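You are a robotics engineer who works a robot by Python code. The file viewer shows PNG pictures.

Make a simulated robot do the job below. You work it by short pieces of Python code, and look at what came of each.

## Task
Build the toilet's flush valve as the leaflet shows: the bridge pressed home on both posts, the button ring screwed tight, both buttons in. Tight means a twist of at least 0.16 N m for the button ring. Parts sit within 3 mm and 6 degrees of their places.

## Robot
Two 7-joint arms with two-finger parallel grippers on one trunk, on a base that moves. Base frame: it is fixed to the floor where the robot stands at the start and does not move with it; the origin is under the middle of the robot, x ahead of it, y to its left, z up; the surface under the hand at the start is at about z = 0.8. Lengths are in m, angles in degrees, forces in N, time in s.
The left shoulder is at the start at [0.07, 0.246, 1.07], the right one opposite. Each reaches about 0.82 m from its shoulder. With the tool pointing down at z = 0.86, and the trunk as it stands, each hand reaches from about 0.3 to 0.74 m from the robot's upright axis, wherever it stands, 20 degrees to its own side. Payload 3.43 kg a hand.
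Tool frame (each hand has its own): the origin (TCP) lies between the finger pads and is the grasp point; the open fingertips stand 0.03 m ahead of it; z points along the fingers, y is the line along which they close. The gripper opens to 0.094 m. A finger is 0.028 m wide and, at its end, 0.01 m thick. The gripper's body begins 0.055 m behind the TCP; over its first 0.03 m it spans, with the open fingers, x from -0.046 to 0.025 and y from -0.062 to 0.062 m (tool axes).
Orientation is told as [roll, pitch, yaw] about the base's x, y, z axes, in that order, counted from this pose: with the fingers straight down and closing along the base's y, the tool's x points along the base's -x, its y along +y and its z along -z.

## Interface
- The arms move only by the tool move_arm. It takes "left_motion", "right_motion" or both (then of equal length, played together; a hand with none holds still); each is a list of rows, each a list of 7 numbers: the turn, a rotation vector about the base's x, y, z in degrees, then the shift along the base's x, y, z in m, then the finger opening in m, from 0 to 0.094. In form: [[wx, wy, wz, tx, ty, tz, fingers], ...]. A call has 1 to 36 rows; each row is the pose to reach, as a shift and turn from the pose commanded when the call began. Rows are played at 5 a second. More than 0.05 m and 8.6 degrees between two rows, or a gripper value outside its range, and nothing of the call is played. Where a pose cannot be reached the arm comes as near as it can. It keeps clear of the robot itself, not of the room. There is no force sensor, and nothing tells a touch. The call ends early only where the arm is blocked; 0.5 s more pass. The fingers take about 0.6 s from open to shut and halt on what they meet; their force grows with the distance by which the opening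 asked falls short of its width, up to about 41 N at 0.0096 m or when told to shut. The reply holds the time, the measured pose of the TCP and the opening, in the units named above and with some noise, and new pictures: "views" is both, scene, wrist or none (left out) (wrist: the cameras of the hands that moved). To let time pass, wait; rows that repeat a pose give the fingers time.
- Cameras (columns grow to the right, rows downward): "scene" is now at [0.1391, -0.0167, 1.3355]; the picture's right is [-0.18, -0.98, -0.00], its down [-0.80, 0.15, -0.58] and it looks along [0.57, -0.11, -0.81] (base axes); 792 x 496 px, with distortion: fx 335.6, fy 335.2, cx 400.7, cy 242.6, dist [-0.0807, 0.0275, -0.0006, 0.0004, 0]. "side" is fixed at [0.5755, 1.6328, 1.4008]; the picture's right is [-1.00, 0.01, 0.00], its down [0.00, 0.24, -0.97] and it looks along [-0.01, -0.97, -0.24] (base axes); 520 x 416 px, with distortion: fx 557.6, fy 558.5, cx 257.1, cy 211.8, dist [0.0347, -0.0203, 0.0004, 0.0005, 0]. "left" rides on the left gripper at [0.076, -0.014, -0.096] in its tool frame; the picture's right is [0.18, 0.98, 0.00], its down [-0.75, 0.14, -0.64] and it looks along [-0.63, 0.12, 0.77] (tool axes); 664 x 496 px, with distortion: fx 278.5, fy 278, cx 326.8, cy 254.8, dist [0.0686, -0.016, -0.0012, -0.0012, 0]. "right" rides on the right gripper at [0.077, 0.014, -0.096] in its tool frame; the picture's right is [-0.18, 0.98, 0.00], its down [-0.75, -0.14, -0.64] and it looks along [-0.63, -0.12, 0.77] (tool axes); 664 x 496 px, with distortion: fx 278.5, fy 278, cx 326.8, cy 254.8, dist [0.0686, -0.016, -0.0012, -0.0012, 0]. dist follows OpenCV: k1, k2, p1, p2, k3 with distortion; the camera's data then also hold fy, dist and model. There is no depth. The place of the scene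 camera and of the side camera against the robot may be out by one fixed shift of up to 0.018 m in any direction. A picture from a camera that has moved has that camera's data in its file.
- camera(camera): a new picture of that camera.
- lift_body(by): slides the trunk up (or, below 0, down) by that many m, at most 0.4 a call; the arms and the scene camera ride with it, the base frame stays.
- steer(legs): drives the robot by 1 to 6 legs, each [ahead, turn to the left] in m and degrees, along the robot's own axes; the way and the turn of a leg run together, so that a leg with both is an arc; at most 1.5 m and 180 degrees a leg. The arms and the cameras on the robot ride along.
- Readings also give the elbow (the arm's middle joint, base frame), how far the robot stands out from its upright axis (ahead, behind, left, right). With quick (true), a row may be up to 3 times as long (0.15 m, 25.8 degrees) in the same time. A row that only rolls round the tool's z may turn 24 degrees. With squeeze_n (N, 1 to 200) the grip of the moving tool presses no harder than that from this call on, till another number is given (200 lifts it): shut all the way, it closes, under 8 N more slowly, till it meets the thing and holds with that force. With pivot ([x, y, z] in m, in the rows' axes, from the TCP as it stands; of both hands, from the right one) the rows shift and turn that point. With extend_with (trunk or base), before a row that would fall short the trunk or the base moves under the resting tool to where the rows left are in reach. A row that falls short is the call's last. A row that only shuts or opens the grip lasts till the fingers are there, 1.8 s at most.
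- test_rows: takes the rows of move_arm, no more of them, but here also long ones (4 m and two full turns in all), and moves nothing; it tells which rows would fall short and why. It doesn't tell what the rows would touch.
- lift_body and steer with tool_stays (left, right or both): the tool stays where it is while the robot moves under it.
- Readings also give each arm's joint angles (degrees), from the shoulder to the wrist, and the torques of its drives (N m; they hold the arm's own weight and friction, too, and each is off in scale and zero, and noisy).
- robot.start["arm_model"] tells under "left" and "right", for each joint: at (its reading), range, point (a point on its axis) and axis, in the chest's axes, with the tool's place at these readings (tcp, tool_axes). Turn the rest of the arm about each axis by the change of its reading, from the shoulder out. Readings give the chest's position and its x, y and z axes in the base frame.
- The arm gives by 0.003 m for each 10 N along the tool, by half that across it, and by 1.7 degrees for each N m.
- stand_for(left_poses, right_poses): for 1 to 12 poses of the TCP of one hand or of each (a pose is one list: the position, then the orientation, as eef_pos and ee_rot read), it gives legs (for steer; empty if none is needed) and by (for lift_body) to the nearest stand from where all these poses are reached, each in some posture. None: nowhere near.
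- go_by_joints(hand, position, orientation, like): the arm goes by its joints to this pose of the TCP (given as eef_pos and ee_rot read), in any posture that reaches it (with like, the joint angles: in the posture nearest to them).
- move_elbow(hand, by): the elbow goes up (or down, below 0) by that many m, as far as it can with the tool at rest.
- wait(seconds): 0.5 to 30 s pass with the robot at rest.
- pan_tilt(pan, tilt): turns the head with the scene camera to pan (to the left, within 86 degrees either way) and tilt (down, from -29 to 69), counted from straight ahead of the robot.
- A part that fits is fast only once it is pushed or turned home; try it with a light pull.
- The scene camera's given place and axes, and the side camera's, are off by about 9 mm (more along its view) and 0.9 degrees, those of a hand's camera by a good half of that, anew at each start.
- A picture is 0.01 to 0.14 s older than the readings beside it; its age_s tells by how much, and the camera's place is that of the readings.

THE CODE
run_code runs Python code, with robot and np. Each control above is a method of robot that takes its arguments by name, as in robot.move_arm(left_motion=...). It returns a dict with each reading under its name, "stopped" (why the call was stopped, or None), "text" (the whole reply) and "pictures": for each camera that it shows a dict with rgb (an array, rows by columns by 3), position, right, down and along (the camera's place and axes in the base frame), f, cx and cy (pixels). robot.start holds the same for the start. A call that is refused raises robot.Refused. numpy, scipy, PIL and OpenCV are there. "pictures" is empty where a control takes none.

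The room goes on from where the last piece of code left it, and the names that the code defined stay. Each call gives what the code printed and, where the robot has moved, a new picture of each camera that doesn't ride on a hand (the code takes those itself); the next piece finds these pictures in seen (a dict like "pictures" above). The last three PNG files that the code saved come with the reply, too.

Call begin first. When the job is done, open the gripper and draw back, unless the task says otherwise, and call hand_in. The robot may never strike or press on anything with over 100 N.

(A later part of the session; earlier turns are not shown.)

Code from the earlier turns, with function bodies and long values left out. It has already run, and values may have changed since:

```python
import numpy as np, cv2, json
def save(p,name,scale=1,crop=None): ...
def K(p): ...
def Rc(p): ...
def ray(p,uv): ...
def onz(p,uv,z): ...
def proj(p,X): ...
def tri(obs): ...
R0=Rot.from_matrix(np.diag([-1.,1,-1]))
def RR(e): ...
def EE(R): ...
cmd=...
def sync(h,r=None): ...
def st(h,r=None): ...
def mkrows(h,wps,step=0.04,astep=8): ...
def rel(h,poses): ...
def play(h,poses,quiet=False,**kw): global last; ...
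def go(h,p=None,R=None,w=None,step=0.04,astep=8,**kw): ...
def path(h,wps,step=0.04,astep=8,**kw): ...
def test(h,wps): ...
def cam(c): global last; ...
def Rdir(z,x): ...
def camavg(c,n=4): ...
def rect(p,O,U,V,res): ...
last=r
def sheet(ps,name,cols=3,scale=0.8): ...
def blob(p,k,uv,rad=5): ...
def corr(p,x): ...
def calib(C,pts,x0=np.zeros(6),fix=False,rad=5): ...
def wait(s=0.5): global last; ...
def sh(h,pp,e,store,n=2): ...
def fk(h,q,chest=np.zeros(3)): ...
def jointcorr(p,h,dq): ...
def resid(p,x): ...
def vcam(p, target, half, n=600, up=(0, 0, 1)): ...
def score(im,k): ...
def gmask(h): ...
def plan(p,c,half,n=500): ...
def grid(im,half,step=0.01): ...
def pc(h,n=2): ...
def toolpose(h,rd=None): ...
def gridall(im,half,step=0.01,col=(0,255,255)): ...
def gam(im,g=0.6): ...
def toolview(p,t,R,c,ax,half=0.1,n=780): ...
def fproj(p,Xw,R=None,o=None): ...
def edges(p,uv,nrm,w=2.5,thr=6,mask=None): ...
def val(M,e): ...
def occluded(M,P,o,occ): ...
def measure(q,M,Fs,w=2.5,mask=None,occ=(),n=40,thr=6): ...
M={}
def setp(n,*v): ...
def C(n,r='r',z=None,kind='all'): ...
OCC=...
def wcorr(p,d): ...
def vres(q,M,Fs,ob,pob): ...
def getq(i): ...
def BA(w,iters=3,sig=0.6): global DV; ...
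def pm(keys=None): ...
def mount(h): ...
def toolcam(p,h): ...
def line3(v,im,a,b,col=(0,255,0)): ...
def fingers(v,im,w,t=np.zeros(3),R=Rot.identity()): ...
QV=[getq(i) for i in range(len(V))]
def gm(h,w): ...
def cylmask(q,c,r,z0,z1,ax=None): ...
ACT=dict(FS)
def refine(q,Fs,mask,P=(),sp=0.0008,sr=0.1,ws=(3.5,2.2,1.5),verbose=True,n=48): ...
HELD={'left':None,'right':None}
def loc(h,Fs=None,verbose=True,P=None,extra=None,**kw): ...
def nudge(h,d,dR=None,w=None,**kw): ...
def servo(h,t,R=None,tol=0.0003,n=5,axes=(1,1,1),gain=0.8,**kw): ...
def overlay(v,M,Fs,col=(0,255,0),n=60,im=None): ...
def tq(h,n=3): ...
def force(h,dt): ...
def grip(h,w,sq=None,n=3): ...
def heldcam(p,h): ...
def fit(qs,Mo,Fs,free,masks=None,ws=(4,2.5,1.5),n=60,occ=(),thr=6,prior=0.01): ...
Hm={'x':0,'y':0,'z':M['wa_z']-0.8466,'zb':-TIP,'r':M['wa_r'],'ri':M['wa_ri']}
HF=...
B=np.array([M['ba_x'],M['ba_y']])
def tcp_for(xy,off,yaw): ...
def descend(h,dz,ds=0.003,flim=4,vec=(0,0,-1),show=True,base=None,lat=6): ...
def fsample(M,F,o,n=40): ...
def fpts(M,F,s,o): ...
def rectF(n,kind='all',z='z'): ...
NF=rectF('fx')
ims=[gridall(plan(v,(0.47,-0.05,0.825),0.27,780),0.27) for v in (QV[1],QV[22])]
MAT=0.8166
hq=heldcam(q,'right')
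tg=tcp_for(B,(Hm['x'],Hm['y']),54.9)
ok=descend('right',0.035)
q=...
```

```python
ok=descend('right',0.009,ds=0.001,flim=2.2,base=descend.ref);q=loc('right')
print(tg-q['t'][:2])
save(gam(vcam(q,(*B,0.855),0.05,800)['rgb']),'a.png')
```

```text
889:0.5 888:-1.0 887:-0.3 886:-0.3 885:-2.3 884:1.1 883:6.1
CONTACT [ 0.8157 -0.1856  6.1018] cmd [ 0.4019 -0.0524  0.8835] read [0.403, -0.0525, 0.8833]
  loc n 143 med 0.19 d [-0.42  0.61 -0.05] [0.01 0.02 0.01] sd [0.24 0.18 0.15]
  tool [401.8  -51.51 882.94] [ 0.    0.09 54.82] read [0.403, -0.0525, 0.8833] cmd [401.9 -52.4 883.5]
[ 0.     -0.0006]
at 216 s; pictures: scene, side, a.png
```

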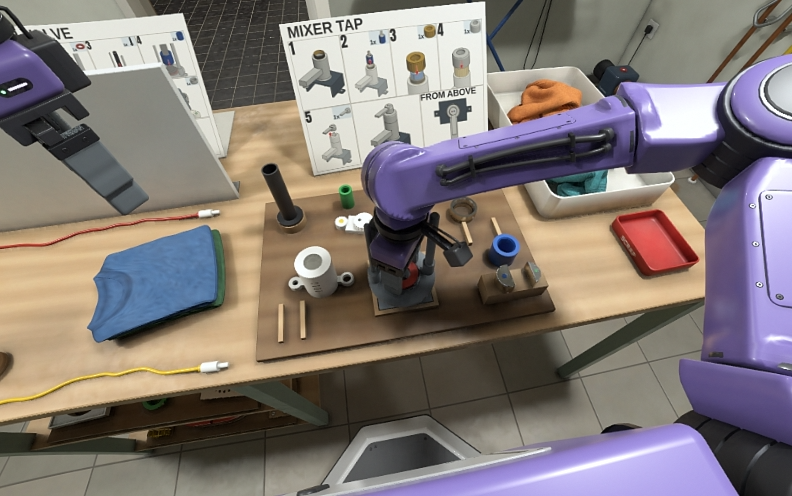

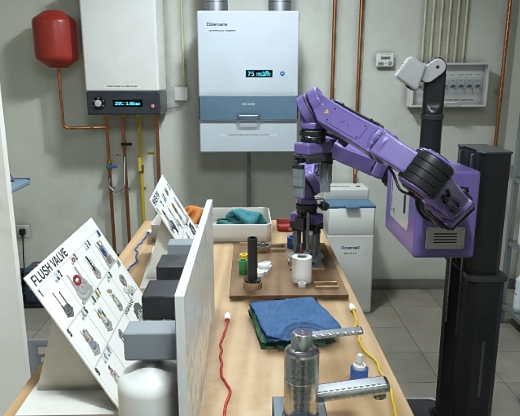

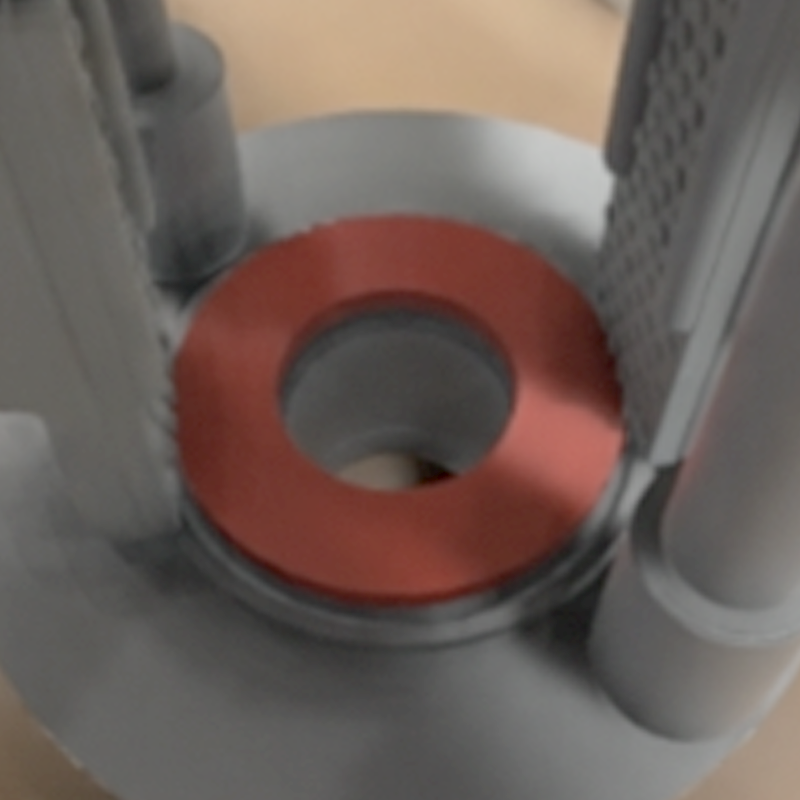

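```python
nudge('right',(0,-0.0005,0.0015));wait(0.5);q=loc('right');print(tg-q['t'][:2])
grip('right',0.063,None,4);wait(0.5);q=loc('right')
a=gam(vcam(q,(*B,0.855),0.05,700)['rgb'])
nudge('right',(0,0,0.02),step=0.004);wait(0.5);HELD['right']=None;q=loc('right')
b=gam(vcam(q,(*B,0.855),0.05,700)['rgb']);sheet([a,b],'a.png',2,1)
Hm=dict(Hm,x=B[0],y=B[1],z=0.856,zb=0.8515);fit(q,Hm,{k:HF[k] for k in 'ac'},['x','y','z'],q['mask'])
```

```text
loc n 154 med 0.20 d [-0.45  0.44  0.41] [0.01 0.01 0.08] sd [0.22 0.19 0.14]
  tool [402.34 -52.18 883.04] [-0.03  0.15 54.83] read [0.4038, -0.0521, 0.8829] cmd [401.9 -52.9 885. ]
[-0.0005  0.    ]
width 0.0636
  loc n 151 med 0.21 d [-0.51  0.5   0.41] [ 0.01 -0.    0.07] sd [0.21 0.2  0.14]
  tool [402.37 -52.22 883.04] [-0.02  0.15 54.83] read [0.4039, -0.0522, 0.8829] cmd [401.9 -52.9 885. ]
  loc n 232 med 0.21 d [-0.42  0.21 -0.95] [-0.04  0.01  0.01] sd [0.18 0.11 0.12]
  tool [401.07 -52.95 903.37] [-0.04  0.08 54.81] read [0.4016, -0.053, 0.9037] cmd [401.9 -52.9 905. ]
  fit n 58 med 0.27 {'x': '401.72(0.41)', 'y': '-54.09(0.30)', 'z': '859.42(0.73)'}
at 220 s; pictures: scene, side, a.png
```

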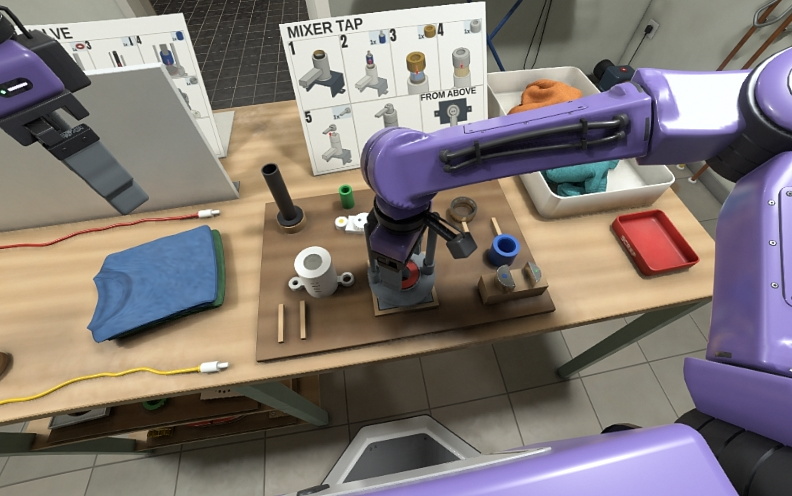

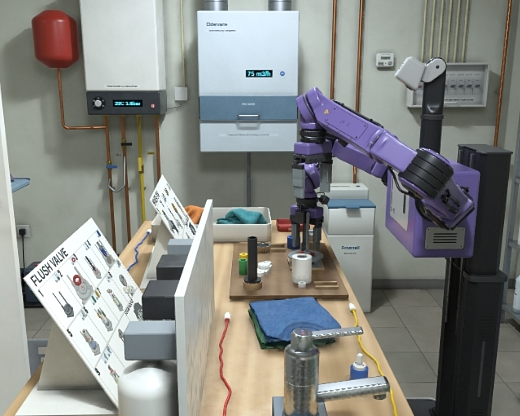

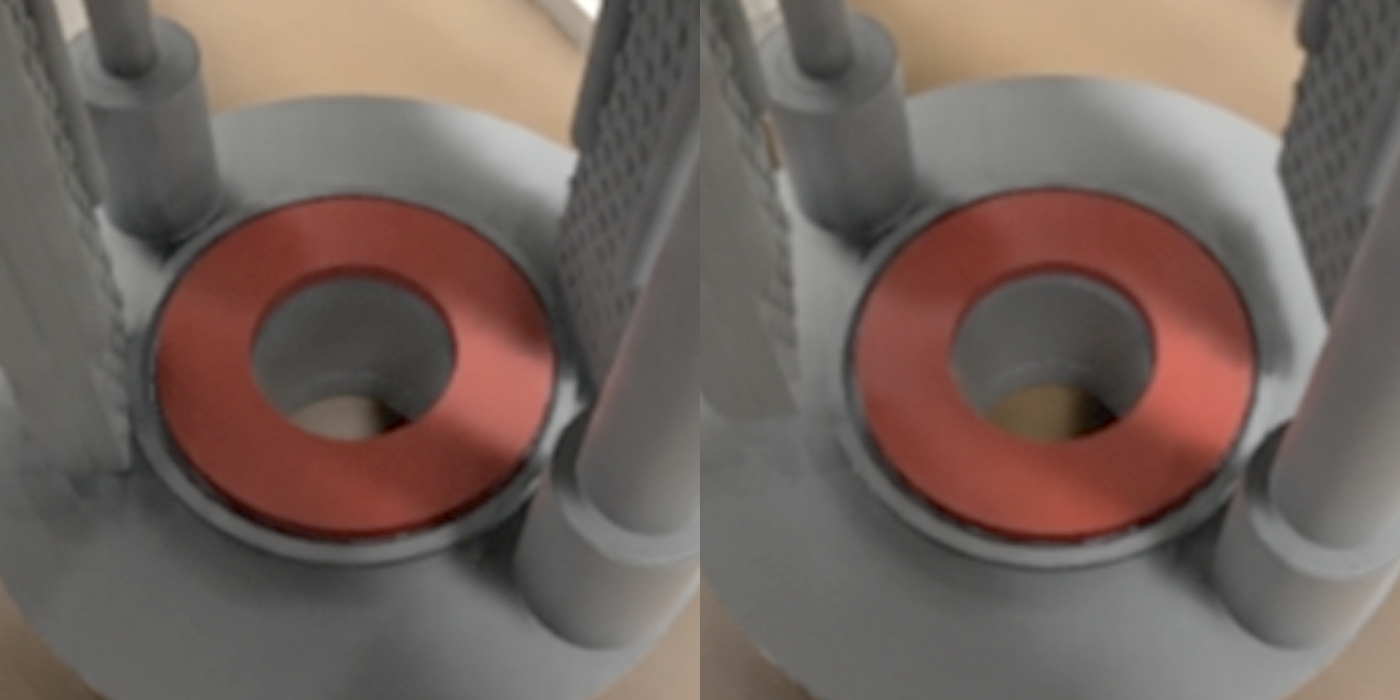

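```python
nudge('right',(0,0,0.06),step=0.004);nudge('right',(0,0,0.10),step=0.015);wait(0.5);q=loc('right')
ACT.pop('bai')
M.update(w2_x=B[0],w2_y=B[1],w2_z=0.8555,w2_r=0.0278,w2_ri=0.0152)
q1=q;go('right',(0.44,-0.15,1.07),(0,0,70),w=0.094);wait(0.5);q2=loc('right')
fit([q1,q2],M,{'a':C('w2',kind='far'),'b':C('w2','ri',kind='near')},['w2_x','w2_y','w2_z'],occ=OCC)
go('right',(0.42,-0.30,1.10),(0,0,70))
TU=np.array([M['tu_x'],M['tu_y']])
test('left',[((0.52,0.14,1.06),(0,0,-20)),((*TU,1.03),(0,0,-20)),((*TU,0.95),(0,0,-20)),((*TU,1.08),(0,0,-20))])
go('left',(0.52,0.14,1.07),(0,0,-20));go('left',(*TU,1.03),(0,0,-20),w=0.06,step=0.01);wait(0.5);q=loc('left')
sheet([gam(overlay(q,M,ACT)),vcam(q,(*TU,0.86),0.06,496)['rgb'][:,:].repeat(1,0)[:, :496].copy()[:, np.clip(np.arange(664),0,495)]],'a.png',2,1.2)
```

```text
loc n 431 med 0.13 d [-0.23  0.39  0.15] [-0.02 -0.11 -0.01] sd [0.27 0.19 0.17]
  tool [ 398.94  -52.5  1064.2 ] [-0.03  0.05 54.84] read [0.4001, -0.0525, 1.0629] cmd [ 401.9  -52.9 1065. ]
right t 227.5 pos [0.4402, -0.1488, 1.0691] rot [0.2, 0.0, 70.2] w 0.094 err mm [ 0.2  1.2 -0.9] stop None
  loc n 441 med 0.14 d [-0.5  -0.05  0.01] [ 0.07 -0.02  0.11] sd [0.27 0.31 0.24]
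  tool [ 438.43 -149.46 1069.9 ] [ 0.14  0.22 70.08] read [0.4403, -0.1486, 1.069] cmd [ 440. -150. 1070.]
  fit n 82 med 0.30 {'w2_x': '402.64(0.34)', 'w2_y': '-53.88(0.46)', 'w2_z': '861.56(1.50)'}
right t 229.4 pos [0.4163, -0.2983, 1.0951] rot [0.2, 0.0, 70.1] w 0.094 err mm [-3.7  1.7 -4.9] stop None
every row is in reach
left t 231.0 pos [0.521, 0.1392, 1.0689] rot [-0.1, 0.2, -20.0] w 0.0941 err mm [ 1.  -0.8 -1.1] stop None
left t 232.9 pos [0.5718, 0.1376, 1.0299] rot [-0.2, 0.3, -20.0] w 0.06 err mm [-0.6  0.1 -0.1] stop None
  loc n 181 med 0.10 d [0.76 0.97 0.59] [-0.02  0.02 -0.08] sd [0.27 0.19 0.29]
  tool [ 571.66  136.55 1031.03] [ -0.25   0.27 -20.13] read [0.5719, 0.1374, 1.0297] cmd [ 572.4  137.5 1030. ]
at 233 s; pictures: scene, side, a.png
```

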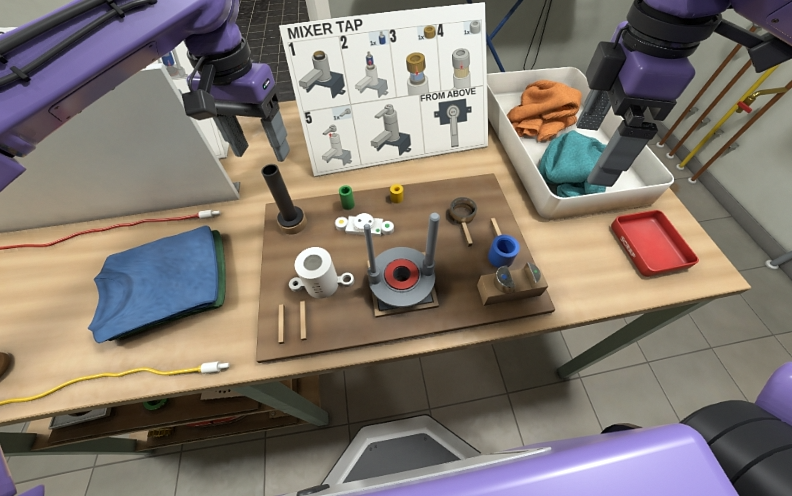

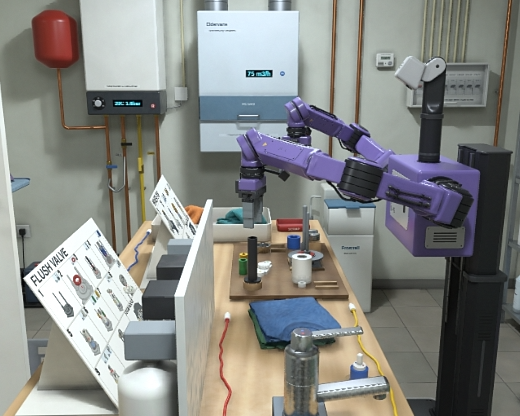

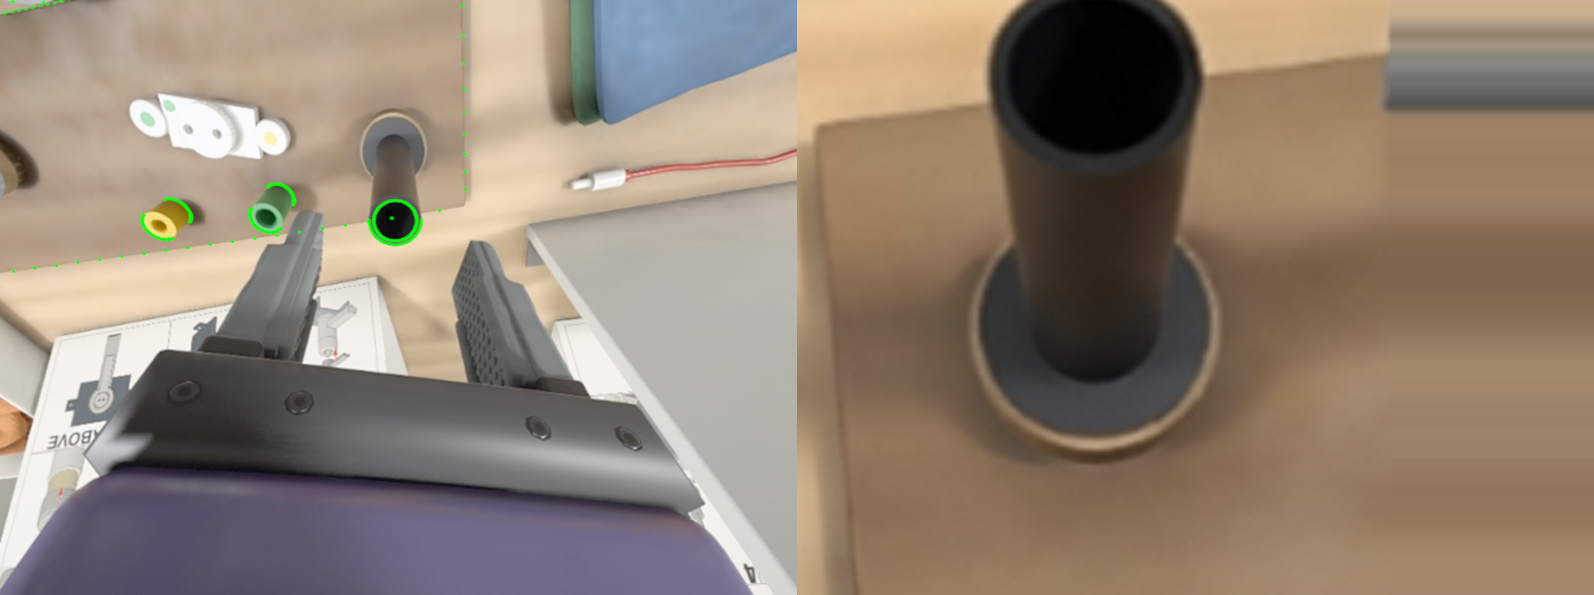

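```python
M.update(tf_x=M['tu_x'],tf_y=M['tu_y'],tf_z=0.841,tf_r=0.024)
TF={'a':C('tf',kind='near')}
fit(QV+[q],M,TF,['tf_x','tf_y','tf_z','tf_r'],occ=OCC[:5],ws=(3,2,1.5))
sheet([overlay(vcam(v,(*TU,0.84),0.04,400),M,{'a':C('tf')},n=30) for v in (q,QV[2],QV[9],QV[27])],'a.png',4,1)
go('left',(*TU,0.985),step=0.006)
q=servo('left',(*TU,0.975),(0,0,-20),tol=0.0005,n=3)
go('left',cmd['left']['p']+(0,0,-0.015),step=0.004);wait(0.5);q=loc('left')
save(gam(overlay(q,M,ACT)),'b.png',1.5)
```

```text
fit n 613 med 0.09 {'tf_x': '572.28(0.11)', 'tf_y': '137.37(0.11)', 'tf_z': '838.20(0.20)', 'tf_r': '24.83(0.10)'}
left t 235.5 pos [0.5733, 0.1368, 0.984] rot [-0.2, 0.2, -20.0] w 0.06 err mm [ 0.9 -0.7 -1. ] stop None
  servo 0 [ -0.87   1.35 -10.43] [ 0.19 -0.32  0.19]
left t 237.2 pos [0.5737, 0.137, 0.9689] rot [-0.2, 0.2, -20.0] w 0.06 err mm [ 1.3 -0.5 -1.1] stop None
  loc n 169 med 0.19 d [-0.12  1.19 -0.19] [-0.03  0.11 -0.07] sd [0.25 0.13 0.2 ]
  tool [572.41 135.83 969.98] [ -0.25   0.24 -20.15] read [0.5724, 0.1362, 0.9684] cmd [572.4 137.5 970. ]
at 238 s; pictures: scene, side, a.png, b.png
```

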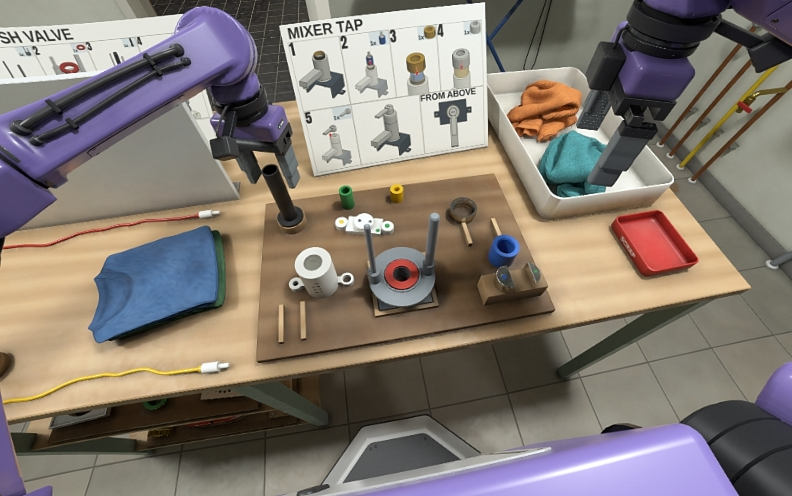

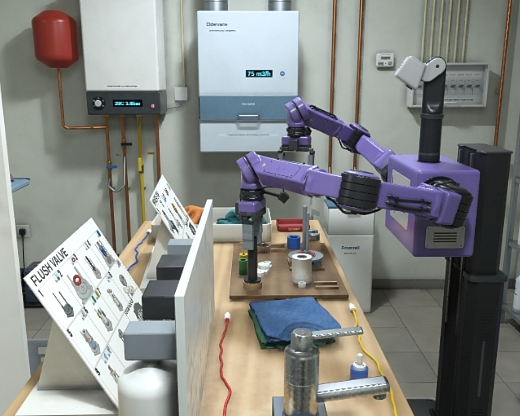

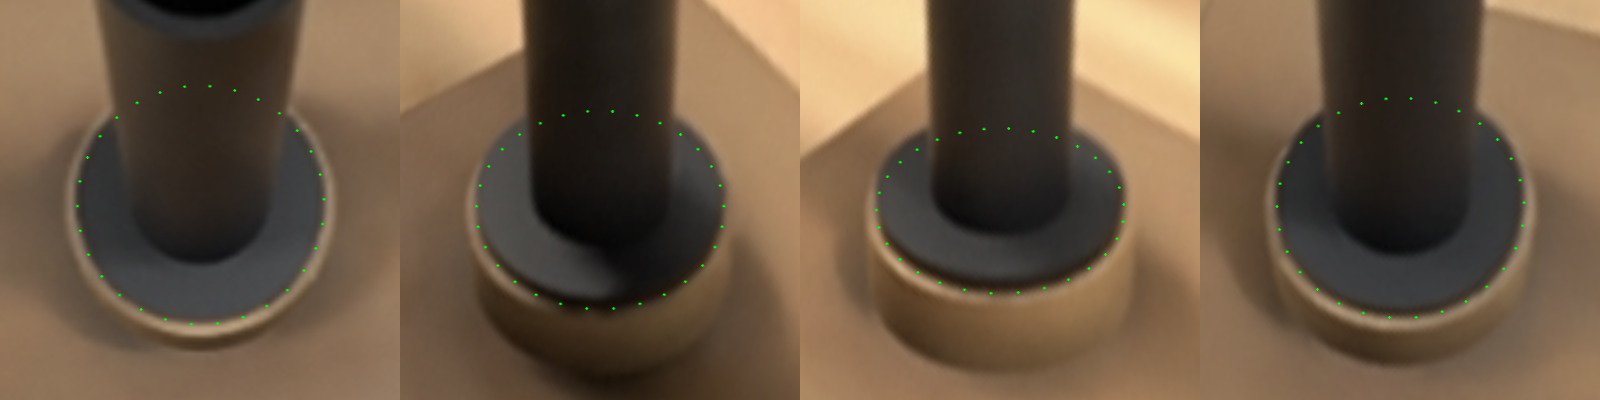

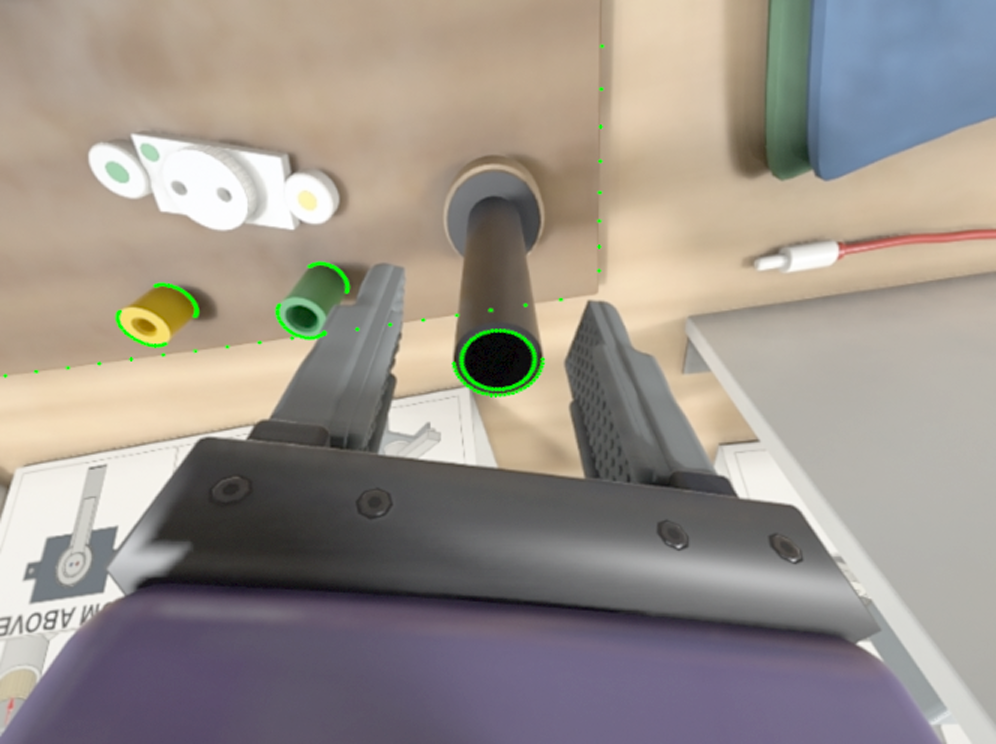

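```python
q=servo('left',(*TU,0.966),(0,0,-20),tol=0.0004,n=4);q0=loc('left')
ACT.pop('tu');ACT.pop('tui')
grip('left',0.0,25,6);wait(0.5);qg=loc('left')
nudge('left',(0,0,0.03),step=0.003);nudge('left',(0,0,0.05),step=0.01);wait(0.5);p=pc('left');print(last['left_width'])
zt=qg['t'][2]
Ht={'x':0,'y':0,'z':M['tu_z']-zt,'r':M['tu_r'],'ri':M['tu_ri'],'fx':0,'fy':0,'fz':M['tf_z']-zt,'fr':M['tf_r']}
HT={'a':('c','x','y','z','r','far'),'b':('c','x','y','z','ri','all'),'f':('c','fx','fy','fz','fr','near')}
hq=heldcam(p,'left');fit(hq,Ht,HT,['x','y','fx','fy'],gm('left',last['left_width']))
sheet([overlay(vcam(hq,(0,0,-0.05),0.06,700),Ht,HT),gam(vcam(heldcam(qg,'left'),(0,0,-0.05),0.06,700)['rgb'])],'a.png',2,1)
```

```text
servo 0 [-0.11  1.78 -3.93] [ 0.16 -0.32  0.16]
  servo 1 [ 0.3   0.53 -1.55] [ 0.16 -0.33  0.16]
  servo 2 [ 0.4   0.79 -0.41] [-0.24  0.23  0.15]
  servo 3 [-0.93  0.02 -0.19] [-0.25  0.2  -0.34]
  servo 4 [-0.63  0.07  0.76] [-0.   -0.17  0.21]
  loc n 170 med 0.15 d [ 0.3  -0.17 -0.07] [-0.02  0.03 -0.06] sd [0.23 0.12 0.19]
  tool [572.96 137.45 965.26] [ -0.05   0.16 -20.21] read [0.573, 0.1384, 0.9622] cmd [572.1 140.  965.1]
width 0.027
  loc n 109 med 0.18 d [ 0.03 -0.14 -0.06] [-0.03 -0.01 -0.04] sd [0.38 0.33 0.31]
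  tool [572.32 137.51 964.99] [ -0.03   0.15 -20.19] read [0.5726, 0.1383, 0.9619] cmd [572.1 140.  965.1]
0.027
  fit n 51 med 0.15 {'x': '0.06(0.11)', 'y': '-0.37(0.36)', 'fx': '0.32(0.17)', 'fy': '-0.19(0.24)'}
at 250 s; pictures: scene, side, a.png
```

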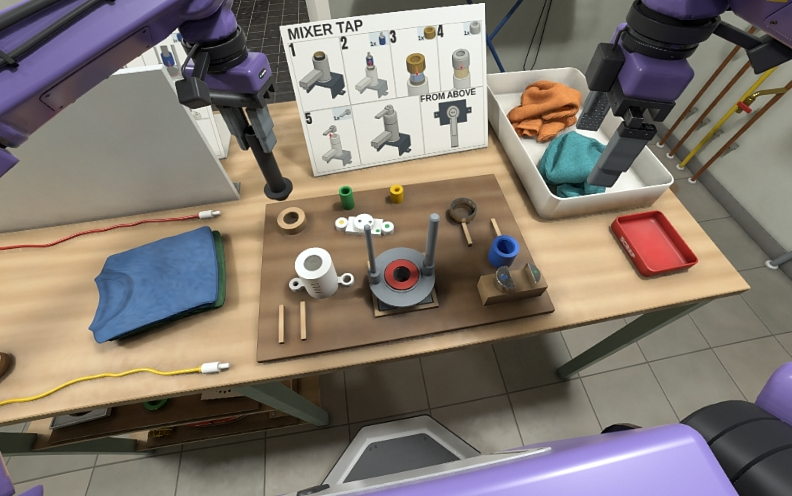

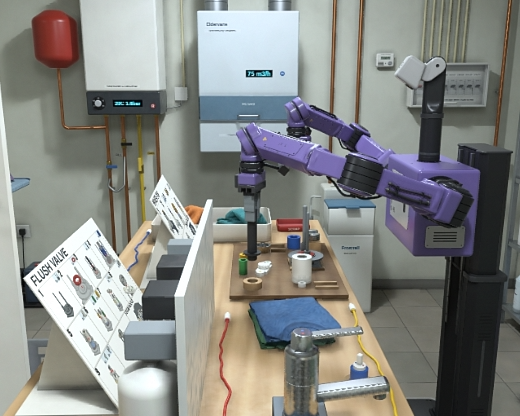

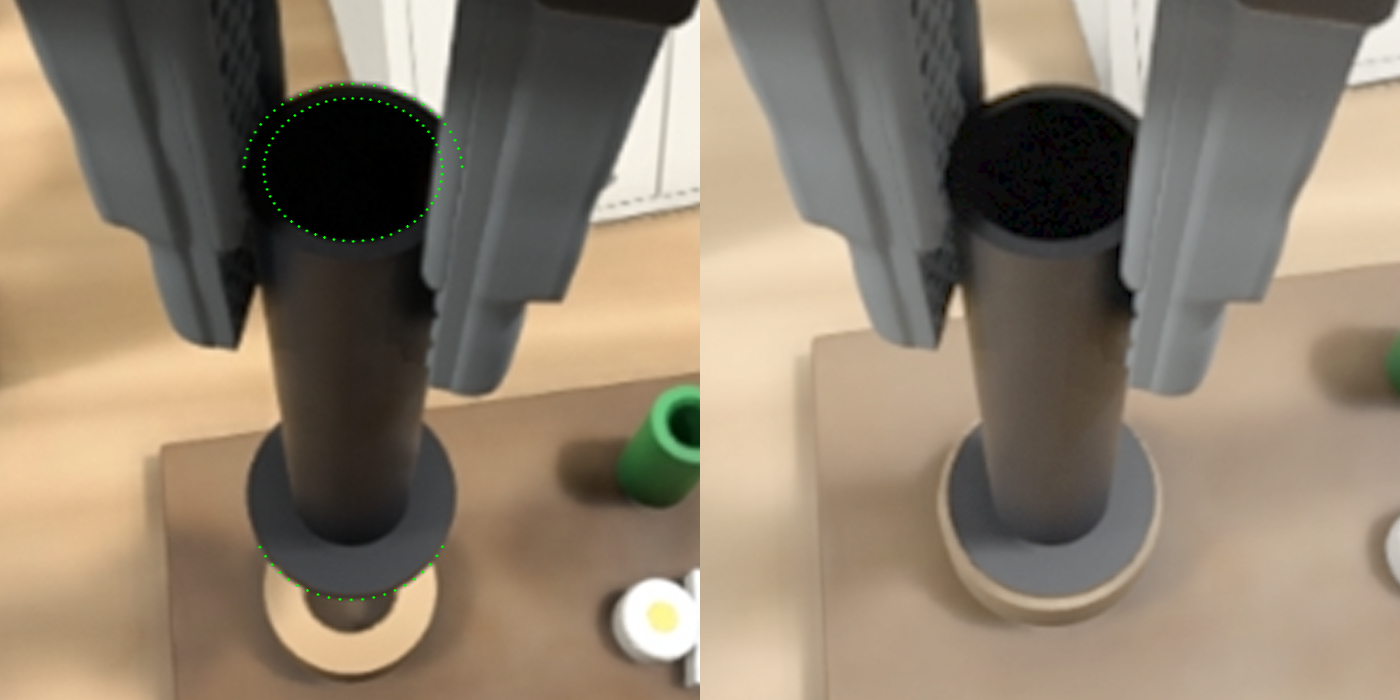

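```python
HELD['left']=cylmask(hq,(0,0),0.0145,-0.13,0.001)|cylmask(hq,(0,0),0.026,-0.128,-0.122)
OCC=[c for c in OCC if c[0]!='tu_x']
test('right',[((0.37,-0.25,0.99),(0,-30,65))])
go('right',(0.37,-0.27,1.03),(0,-30,65),step=0.02);go('right',(0.37,-0.25,0.99),step=0.008);print(last['right_joint angles'])
tg=tcp_for(B,(Ht['fx'],Ht['fy']),-20)
path('left',[((0.52,0.11,1.13),None),((0.46,0.06,1.19),None),((*tg,1.19),None)],step=0.02)
go('left',(*tg,1.04),step=0.008)
q=servo('left',(*tg,1.035),(0,0,-20),tol=0.0005,n=3);q=loc('left');qr=loc('right')
sheet([gam(overlay(q,M,ACT)),gam(overlay(qr,M,ACT))],'a.png',2,1.2);save(gam(vcam(qr,(*B,0.88),0.06,800)['rgb']),'b.png')
```

```text
every row is in reach
right t 252.0 pos [0.3706, -0.2702, 1.0275] rot [0.2, -30.0, 65.2] w 0.094 err mm [ 0.6 -0.2 -2.5] stop None
right t 253.6 pos [0.371, -0.2506, 0.9867] rot [0.3, -30.0, 65.2] w 0.094 err mm [ 1.  -0.6 -3.3] stop None
[126.2, 95.8, 70.4, 137.0, -42.0, -90.4, 4.5]
left t 257.7 pos [0.4016, -0.0544, 1.1893] rot [0.1, 0.0, -20.0] w 0.027 err mm [-0.6 -1.8 -0.7] stop None
left t 262.1 pos [0.4024, -0.0523, 1.0399] rot [0.0, 0.0, -20.0] w 0.027 err mm [ 0.2  0.3 -0.1] stop None
  servo 0 [ 0.75  1.45 -6.04] [-0.09 -0.09  0.18]
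  servo 1 [-0.02  0.32 -0.97] [ 0.19 -0.1  -0.15]
  servo 2 [-0.26 -0.69  0.27] [ 0.22 -0.1  -0.15]
  servo 3 [-0.22  0.87 -0.56] [-0.31 -0.02 -0.15]
  loc n 531 med 0.12 d [ 0.32 -0.09 -1.21] [-0.02 -0.11 -0.01] sd [0.22 0.17 0.12]
  tool [ 402.42  -53.49 1035.56] [  0.28   0.13 -19.85] read [0.4027, -0.0532, 1.034] cmd [ 402.6  -51.8 1034.6]
  loc n 434 med 0.19 d [ 0.63 -0.56 -0.95] [-0.   -0.05  0.1 ] sd [0.19 0.16 0.27]
  tool [ 369.   -250.89  988.62] [  0.23 -30.09  65.18] read [0.369, -0.2504, 0.9873] cmd [ 370. -250.  990.]
at 266 s; pictures: scene, side, a.png, b.png
```

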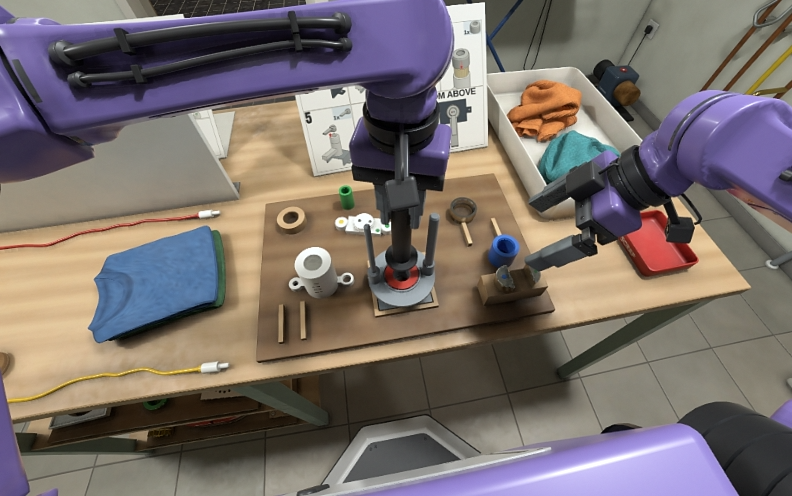

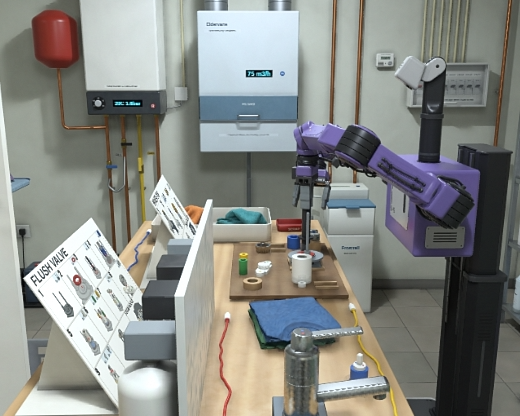

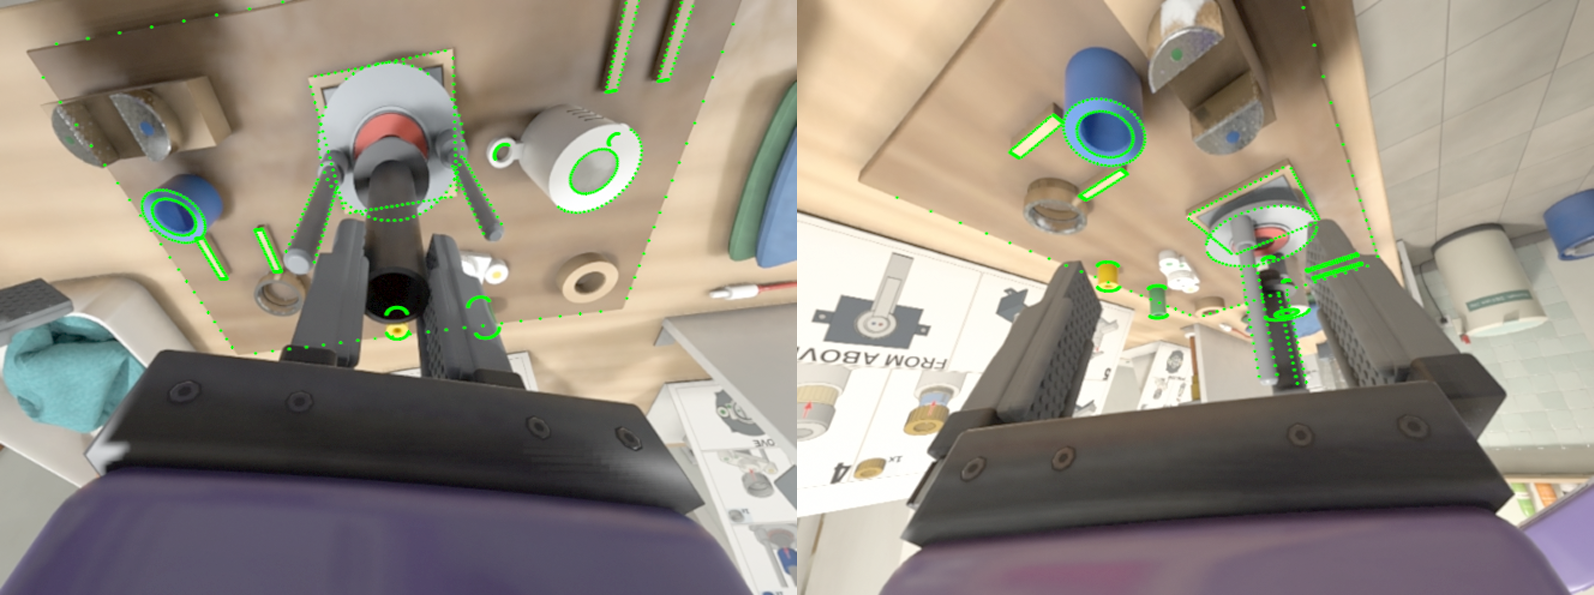

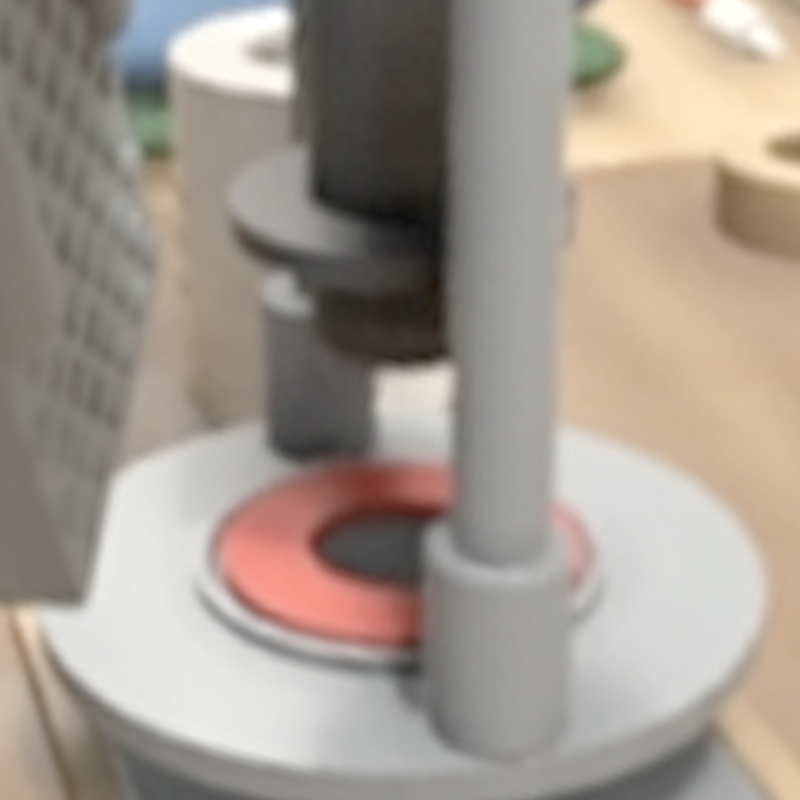

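```python
def ptw(q,off): return q['t']+(q['R']*R0.inv()).apply(off)
def servo2(h,tgt,off,tol=0.00035,n=8,axes=(1,1,0),gain=0.7,**kw):
    log=[]
    for i in range(n+1):
        wait(0.5);q=loc(h,verbose=False,**kw);e=(np.array(tgt)-ptw(q,off))*axes;log.append(str(np.round(e*1e3,2)))
        if np.linalg.norm(e)<tol or i==n or np.abs(e).max()>0.012: break
        nudge(h,e*gain,step=0.003)
    print('  servo',*log,'pt',np.round(ptw(q,off)*1e3,2),'rot',np.round(EE(q['R']),2));return q
hq=heldcam(q,'left');fit(hq,Ht,HT,['x','y','fx','fy'],gm('left',last['left_width']))
off=(Ht['fx'],Ht['fy'],Ht['fz']-0.018)
nudge('left',(0,0,-0.028),step=0.004)
q=servo2('left',(*B,0),off);qr=loc('right')
a=gam(vcam(qr,(*B,0.87),0.04,700)['rgb'])
ok=descend('left',0.03,ds=0.002,flim=3);q=loc('left');qr=loc('right');print('flange z',ptw(q,(0,0,Ht['fz'])))
sheet([a,gam(vcam(qr,(*B,0.87),0.04,700)['rgb'])],'a.png',2,1)
```

```text
fit n 51 med 0.21 {'x': '0.04(0.12)', 'y': '-0.43(0.40)', 'fx': '0.29(0.25)', 'fy': '-0.23(0.32)'}
  servo [-0.26 -0.06 -0.  ] pt [402.7  -52.86 861.61] rot [  0.25   0.09 -19.86]
  loc n 431 med 0.19 d [ 0.63 -0.53 -0.91] [-0.   -0.03  0.08] sd [0.19 0.16 0.27]
  tool [ 369.01 -250.77  988.62] [  0.25 -30.07  65.15] read [0.3714, -0.2504, 0.9871] cmd [ 370. -250.  990.]
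1003:0.0 1001:-0.3 999:-1.0 997:-0.2 995:-1.7 993:-0.0 991:0.4 989:0.3 987:0.6 985:-1.4 983:1.1 981:3.7
CONTACT [ 1.3621 -0.2769  3.7308] cmd [ 0.4026 -0.0518  0.9806] read [0.4042, -0.0528, 0.9815]
  loc n 484 med 0.19 d [-0.2   0.34  0.81] [ 0.04 -0.01 -0.11] sd [0.18 0.15 0.11]
  tool [402.46 -53.46 982.85] [  0.13  -0.11 -19.87] read [0.4042, -0.0528, 0.9815] cmd [402.6 -51.8 980.6]
  loc n 432 med 0.20 d [ 0.61 -0.55 -0.69] [-0.02 -0.04  0.11] sd [0.2  0.17 0.28]
  tool [ 368.67 -250.79  988.93] [  0.21 -30.06  65.19] read [0.3712, -0.2503, 0.9872] cmd [ 370. -250.  990.]
flange z [ 0.4028 -0.0533  0.8561]
at 278 s; pictures: scene, side, a.png
```

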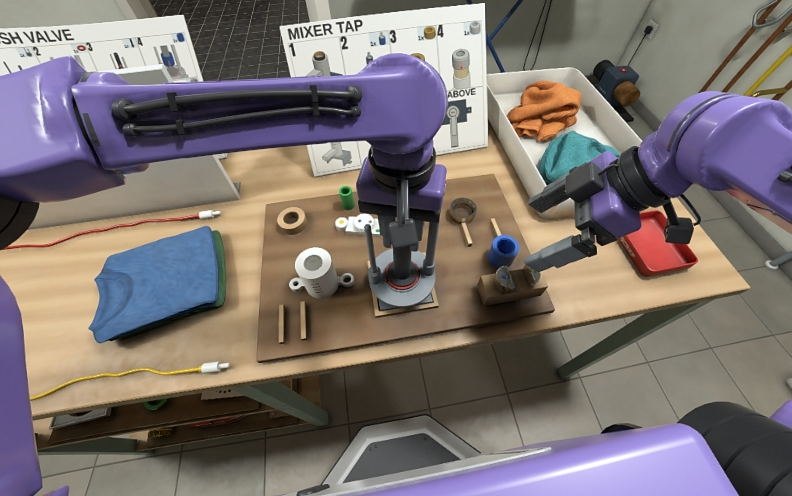

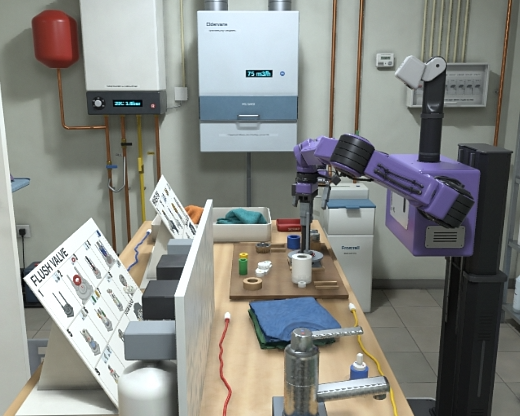

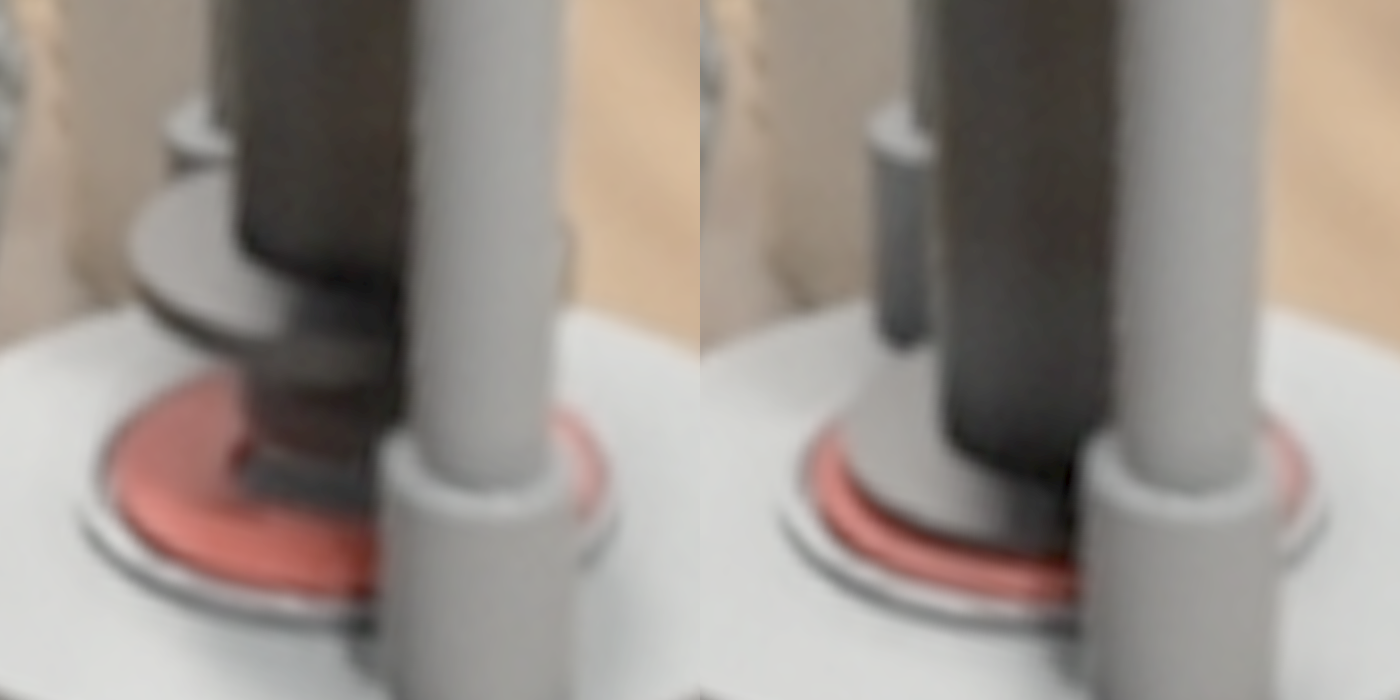

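```python
nudge('left',(0,0,0.001));grip('left',0.035,None,4);HELD['left']=None
nudge('left',(0,0,0.04),step=0.004);nudge('left',(0,0,0.06),step=0.015);wait(0.5);q1=loc('left')
M.update(tu_x=B[0],tu_y=B[1],tu_z=0.983);OCC.append(('tu_x','tu_y',0.855,0.984,0.016))
go('left',(0.38,0.06,1.08),(0,-10,-60),w=0.094,step=0.02);wait(0.5);q2=loc('left')
fit([q1,q2],M,{'a':C('tu',kind='far'),'b':C('tu','ri')},['tu_x','tu_y','tu_z'],occ=OCC)
go('left',(0.38,0.17,1.06),(0,-25,-65),step=0.02)
FL=np.array([M['fl_x'],M['fl_y']])
go('right',(*FL,0.98),(0,0,30),w=0.06,step=0.02);go('right',(*FL,0.90),step=0.008)
q=servo('right',(*FL,0.897),(0,0,30),tol=0.0005,n=3);q=loc('right');save(gam(overlay(q,M,ACT)),'a.png',1.5)
```

```text
width 0.0349
  loc n 568 med 0.12 d [-0.19  0.98 -0.54] [ 0.02 -0.   -0.02] sd [0.27 0.25 0.14]
  tool [ 402.41  -53.24 1082.91] [  0.24  -0.09 -20.31] read [0.4026, -0.0517, 1.0815] cmd [ 402.6  -51.8 1081.6]
left t 285.3 pos [0.3791, 0.0591, 1.0797] rot [0.2, -9.8, -60.1] w 0.0934 err mm [-0.9 -0.9 -0.3] stop None
  loc n 407 med 0.12 d [-1.05  0.05  1.26] [ 0.02 -0.05 -0.05] sd [0.23 0.24 0.3 ]
  tool [ 378.52   58.32 1080.65] [  0.17  -9.67 -60.  ] read [0.3791, 0.0593, 1.0798] cmd [ 380.   60. 1080.]
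  fit n 168 med 0.13 {'tu_x': '402.98(0.13)', 'tu_y': '-53.99(0.09)', 'tu_z': '982.66(0.24)'}
left t 287.7 pos [0.3789, 0.168, 1.0609] rot [0.2, -24.7, -65.2] w 0.0934 err mm [-1.1 -2.   0.9] stop None
right t 289.5 pos [0.4247, -0.2441, 0.9786] rot [-0.2, 0.1, 30.0] w 0.0686 err mm [-0.2 -0.6 -1.4] stop None
right t 292.0 pos [0.4255, -0.2437, 0.899] rot [-0.1, 0.1, 29.9] w 0.0599 err mm [ 0.6 -0.2 -1. ] stop None
  servo 0 [ 0.69 -0.64 -1.16] [0.19 0.01 0.05]
  servo 1 [ 0.44 -0.65 -0.42] [0.2  0.01 0.04]
  servo 2 [-0.22  0.78 -0.12] [-0.34  0.05  0.01]
  servo 3 [-0.51 -0.58 -0.21] [ 0.23 -0.06  0.03]
  loc n 222 med 0.23 d [ 1.05  0.73 -0.42] [ 0.01 -0.07  0.06] sd [0.2  0.21 0.23]
  tool [ 425.45 -242.9   897.22] [-0.17  0.17 29.97] read [0.4261, -0.2427, 0.8977] cmd [ 425.7 -243.9  898.6]
at 296 s; pictures: scene, side, a.png
```

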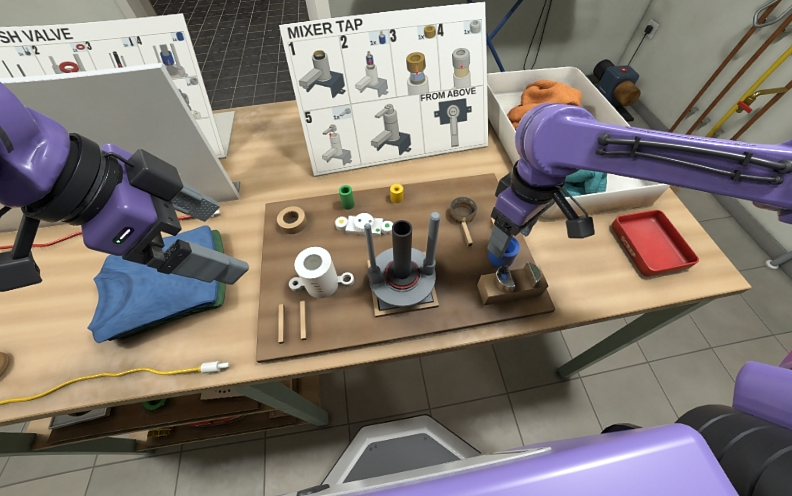

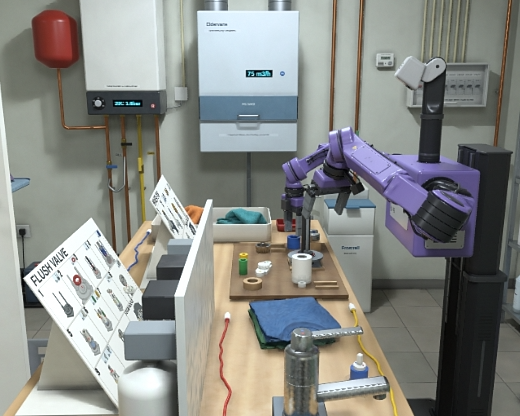

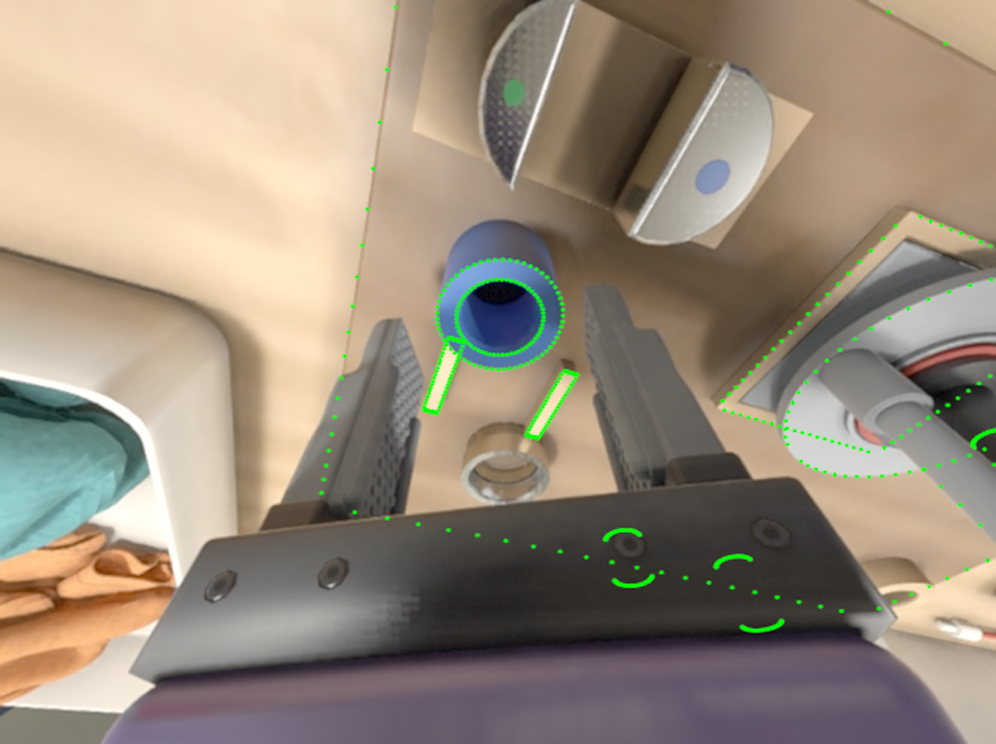

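```python
GO={'right':(0,-0.0008),'left':(0,-0.0002)}
nudge('right',(0,0,-0.018),step=0.003)
q=servo2('right',(*FL,M['fl_z']-0.010),(*GO['right'],-0.03),tol=0.0006,axes=(1,1,1),n=5)
ACT.pop('fl');ACT.pop('fli');zt=q['t'][2]
grip('right',0.0,25,6)
nudge('right',(0,0,0.02),step=0.004);nudge('right',(0,0,0.06),step=0.012);wait(0.5);p=pc('right');print(last['right_width'])
Hf={'x':0,'y':-0.0008,'z':M['fl_z']-zt,'r':M['fl_r'],'ri':M['fl_ri'],'bx':0,'by':-0.0008,'bz':MAT-zt}
HFl={'a':('c','x','y','z','r','all'),'b':('c','x','y','z','ri','all'),'f':('c','bx','by','bz','r','near')}
hq=heldcam(p,'right');fit(hq,Hf,HFl,['x','y','bx','by'],gm('right',last['right_width']));fit(hq,dict(Hf),HFl,['x','y','z','bx','by'],gm('right',last['right_width']))
save(overlay(vcam(hq,(0,0,-0.035),0.045,700),Hf,HFl),'a.png')
```

```text
servo [-1.25  0.9  -2.34] [ 0.4  -0.49 -1.05] [ 0.33 -0.48  0.05] pt [ 424.61 -243.    847.12] rot [-0.15  0.17 30.  ]
width 0.0453
0.0453
  fit n 98 med 0.14 {'x': '-0.04(0.08)', 'y': '-1.11(0.16)', 'bx': '0.40(0.11)', 'by': '-1.04(0.16)'}
  fit n 98 med 0.14 {'x': '-0.44(0.30)', 'y': '-1.08(0.15)', 'z': '-19.25(0.48)', 'bx': '0.40(0.11)', 'by': '-1.04(0.16)'}
at 306 s; pictures: scene, side, a.png
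```

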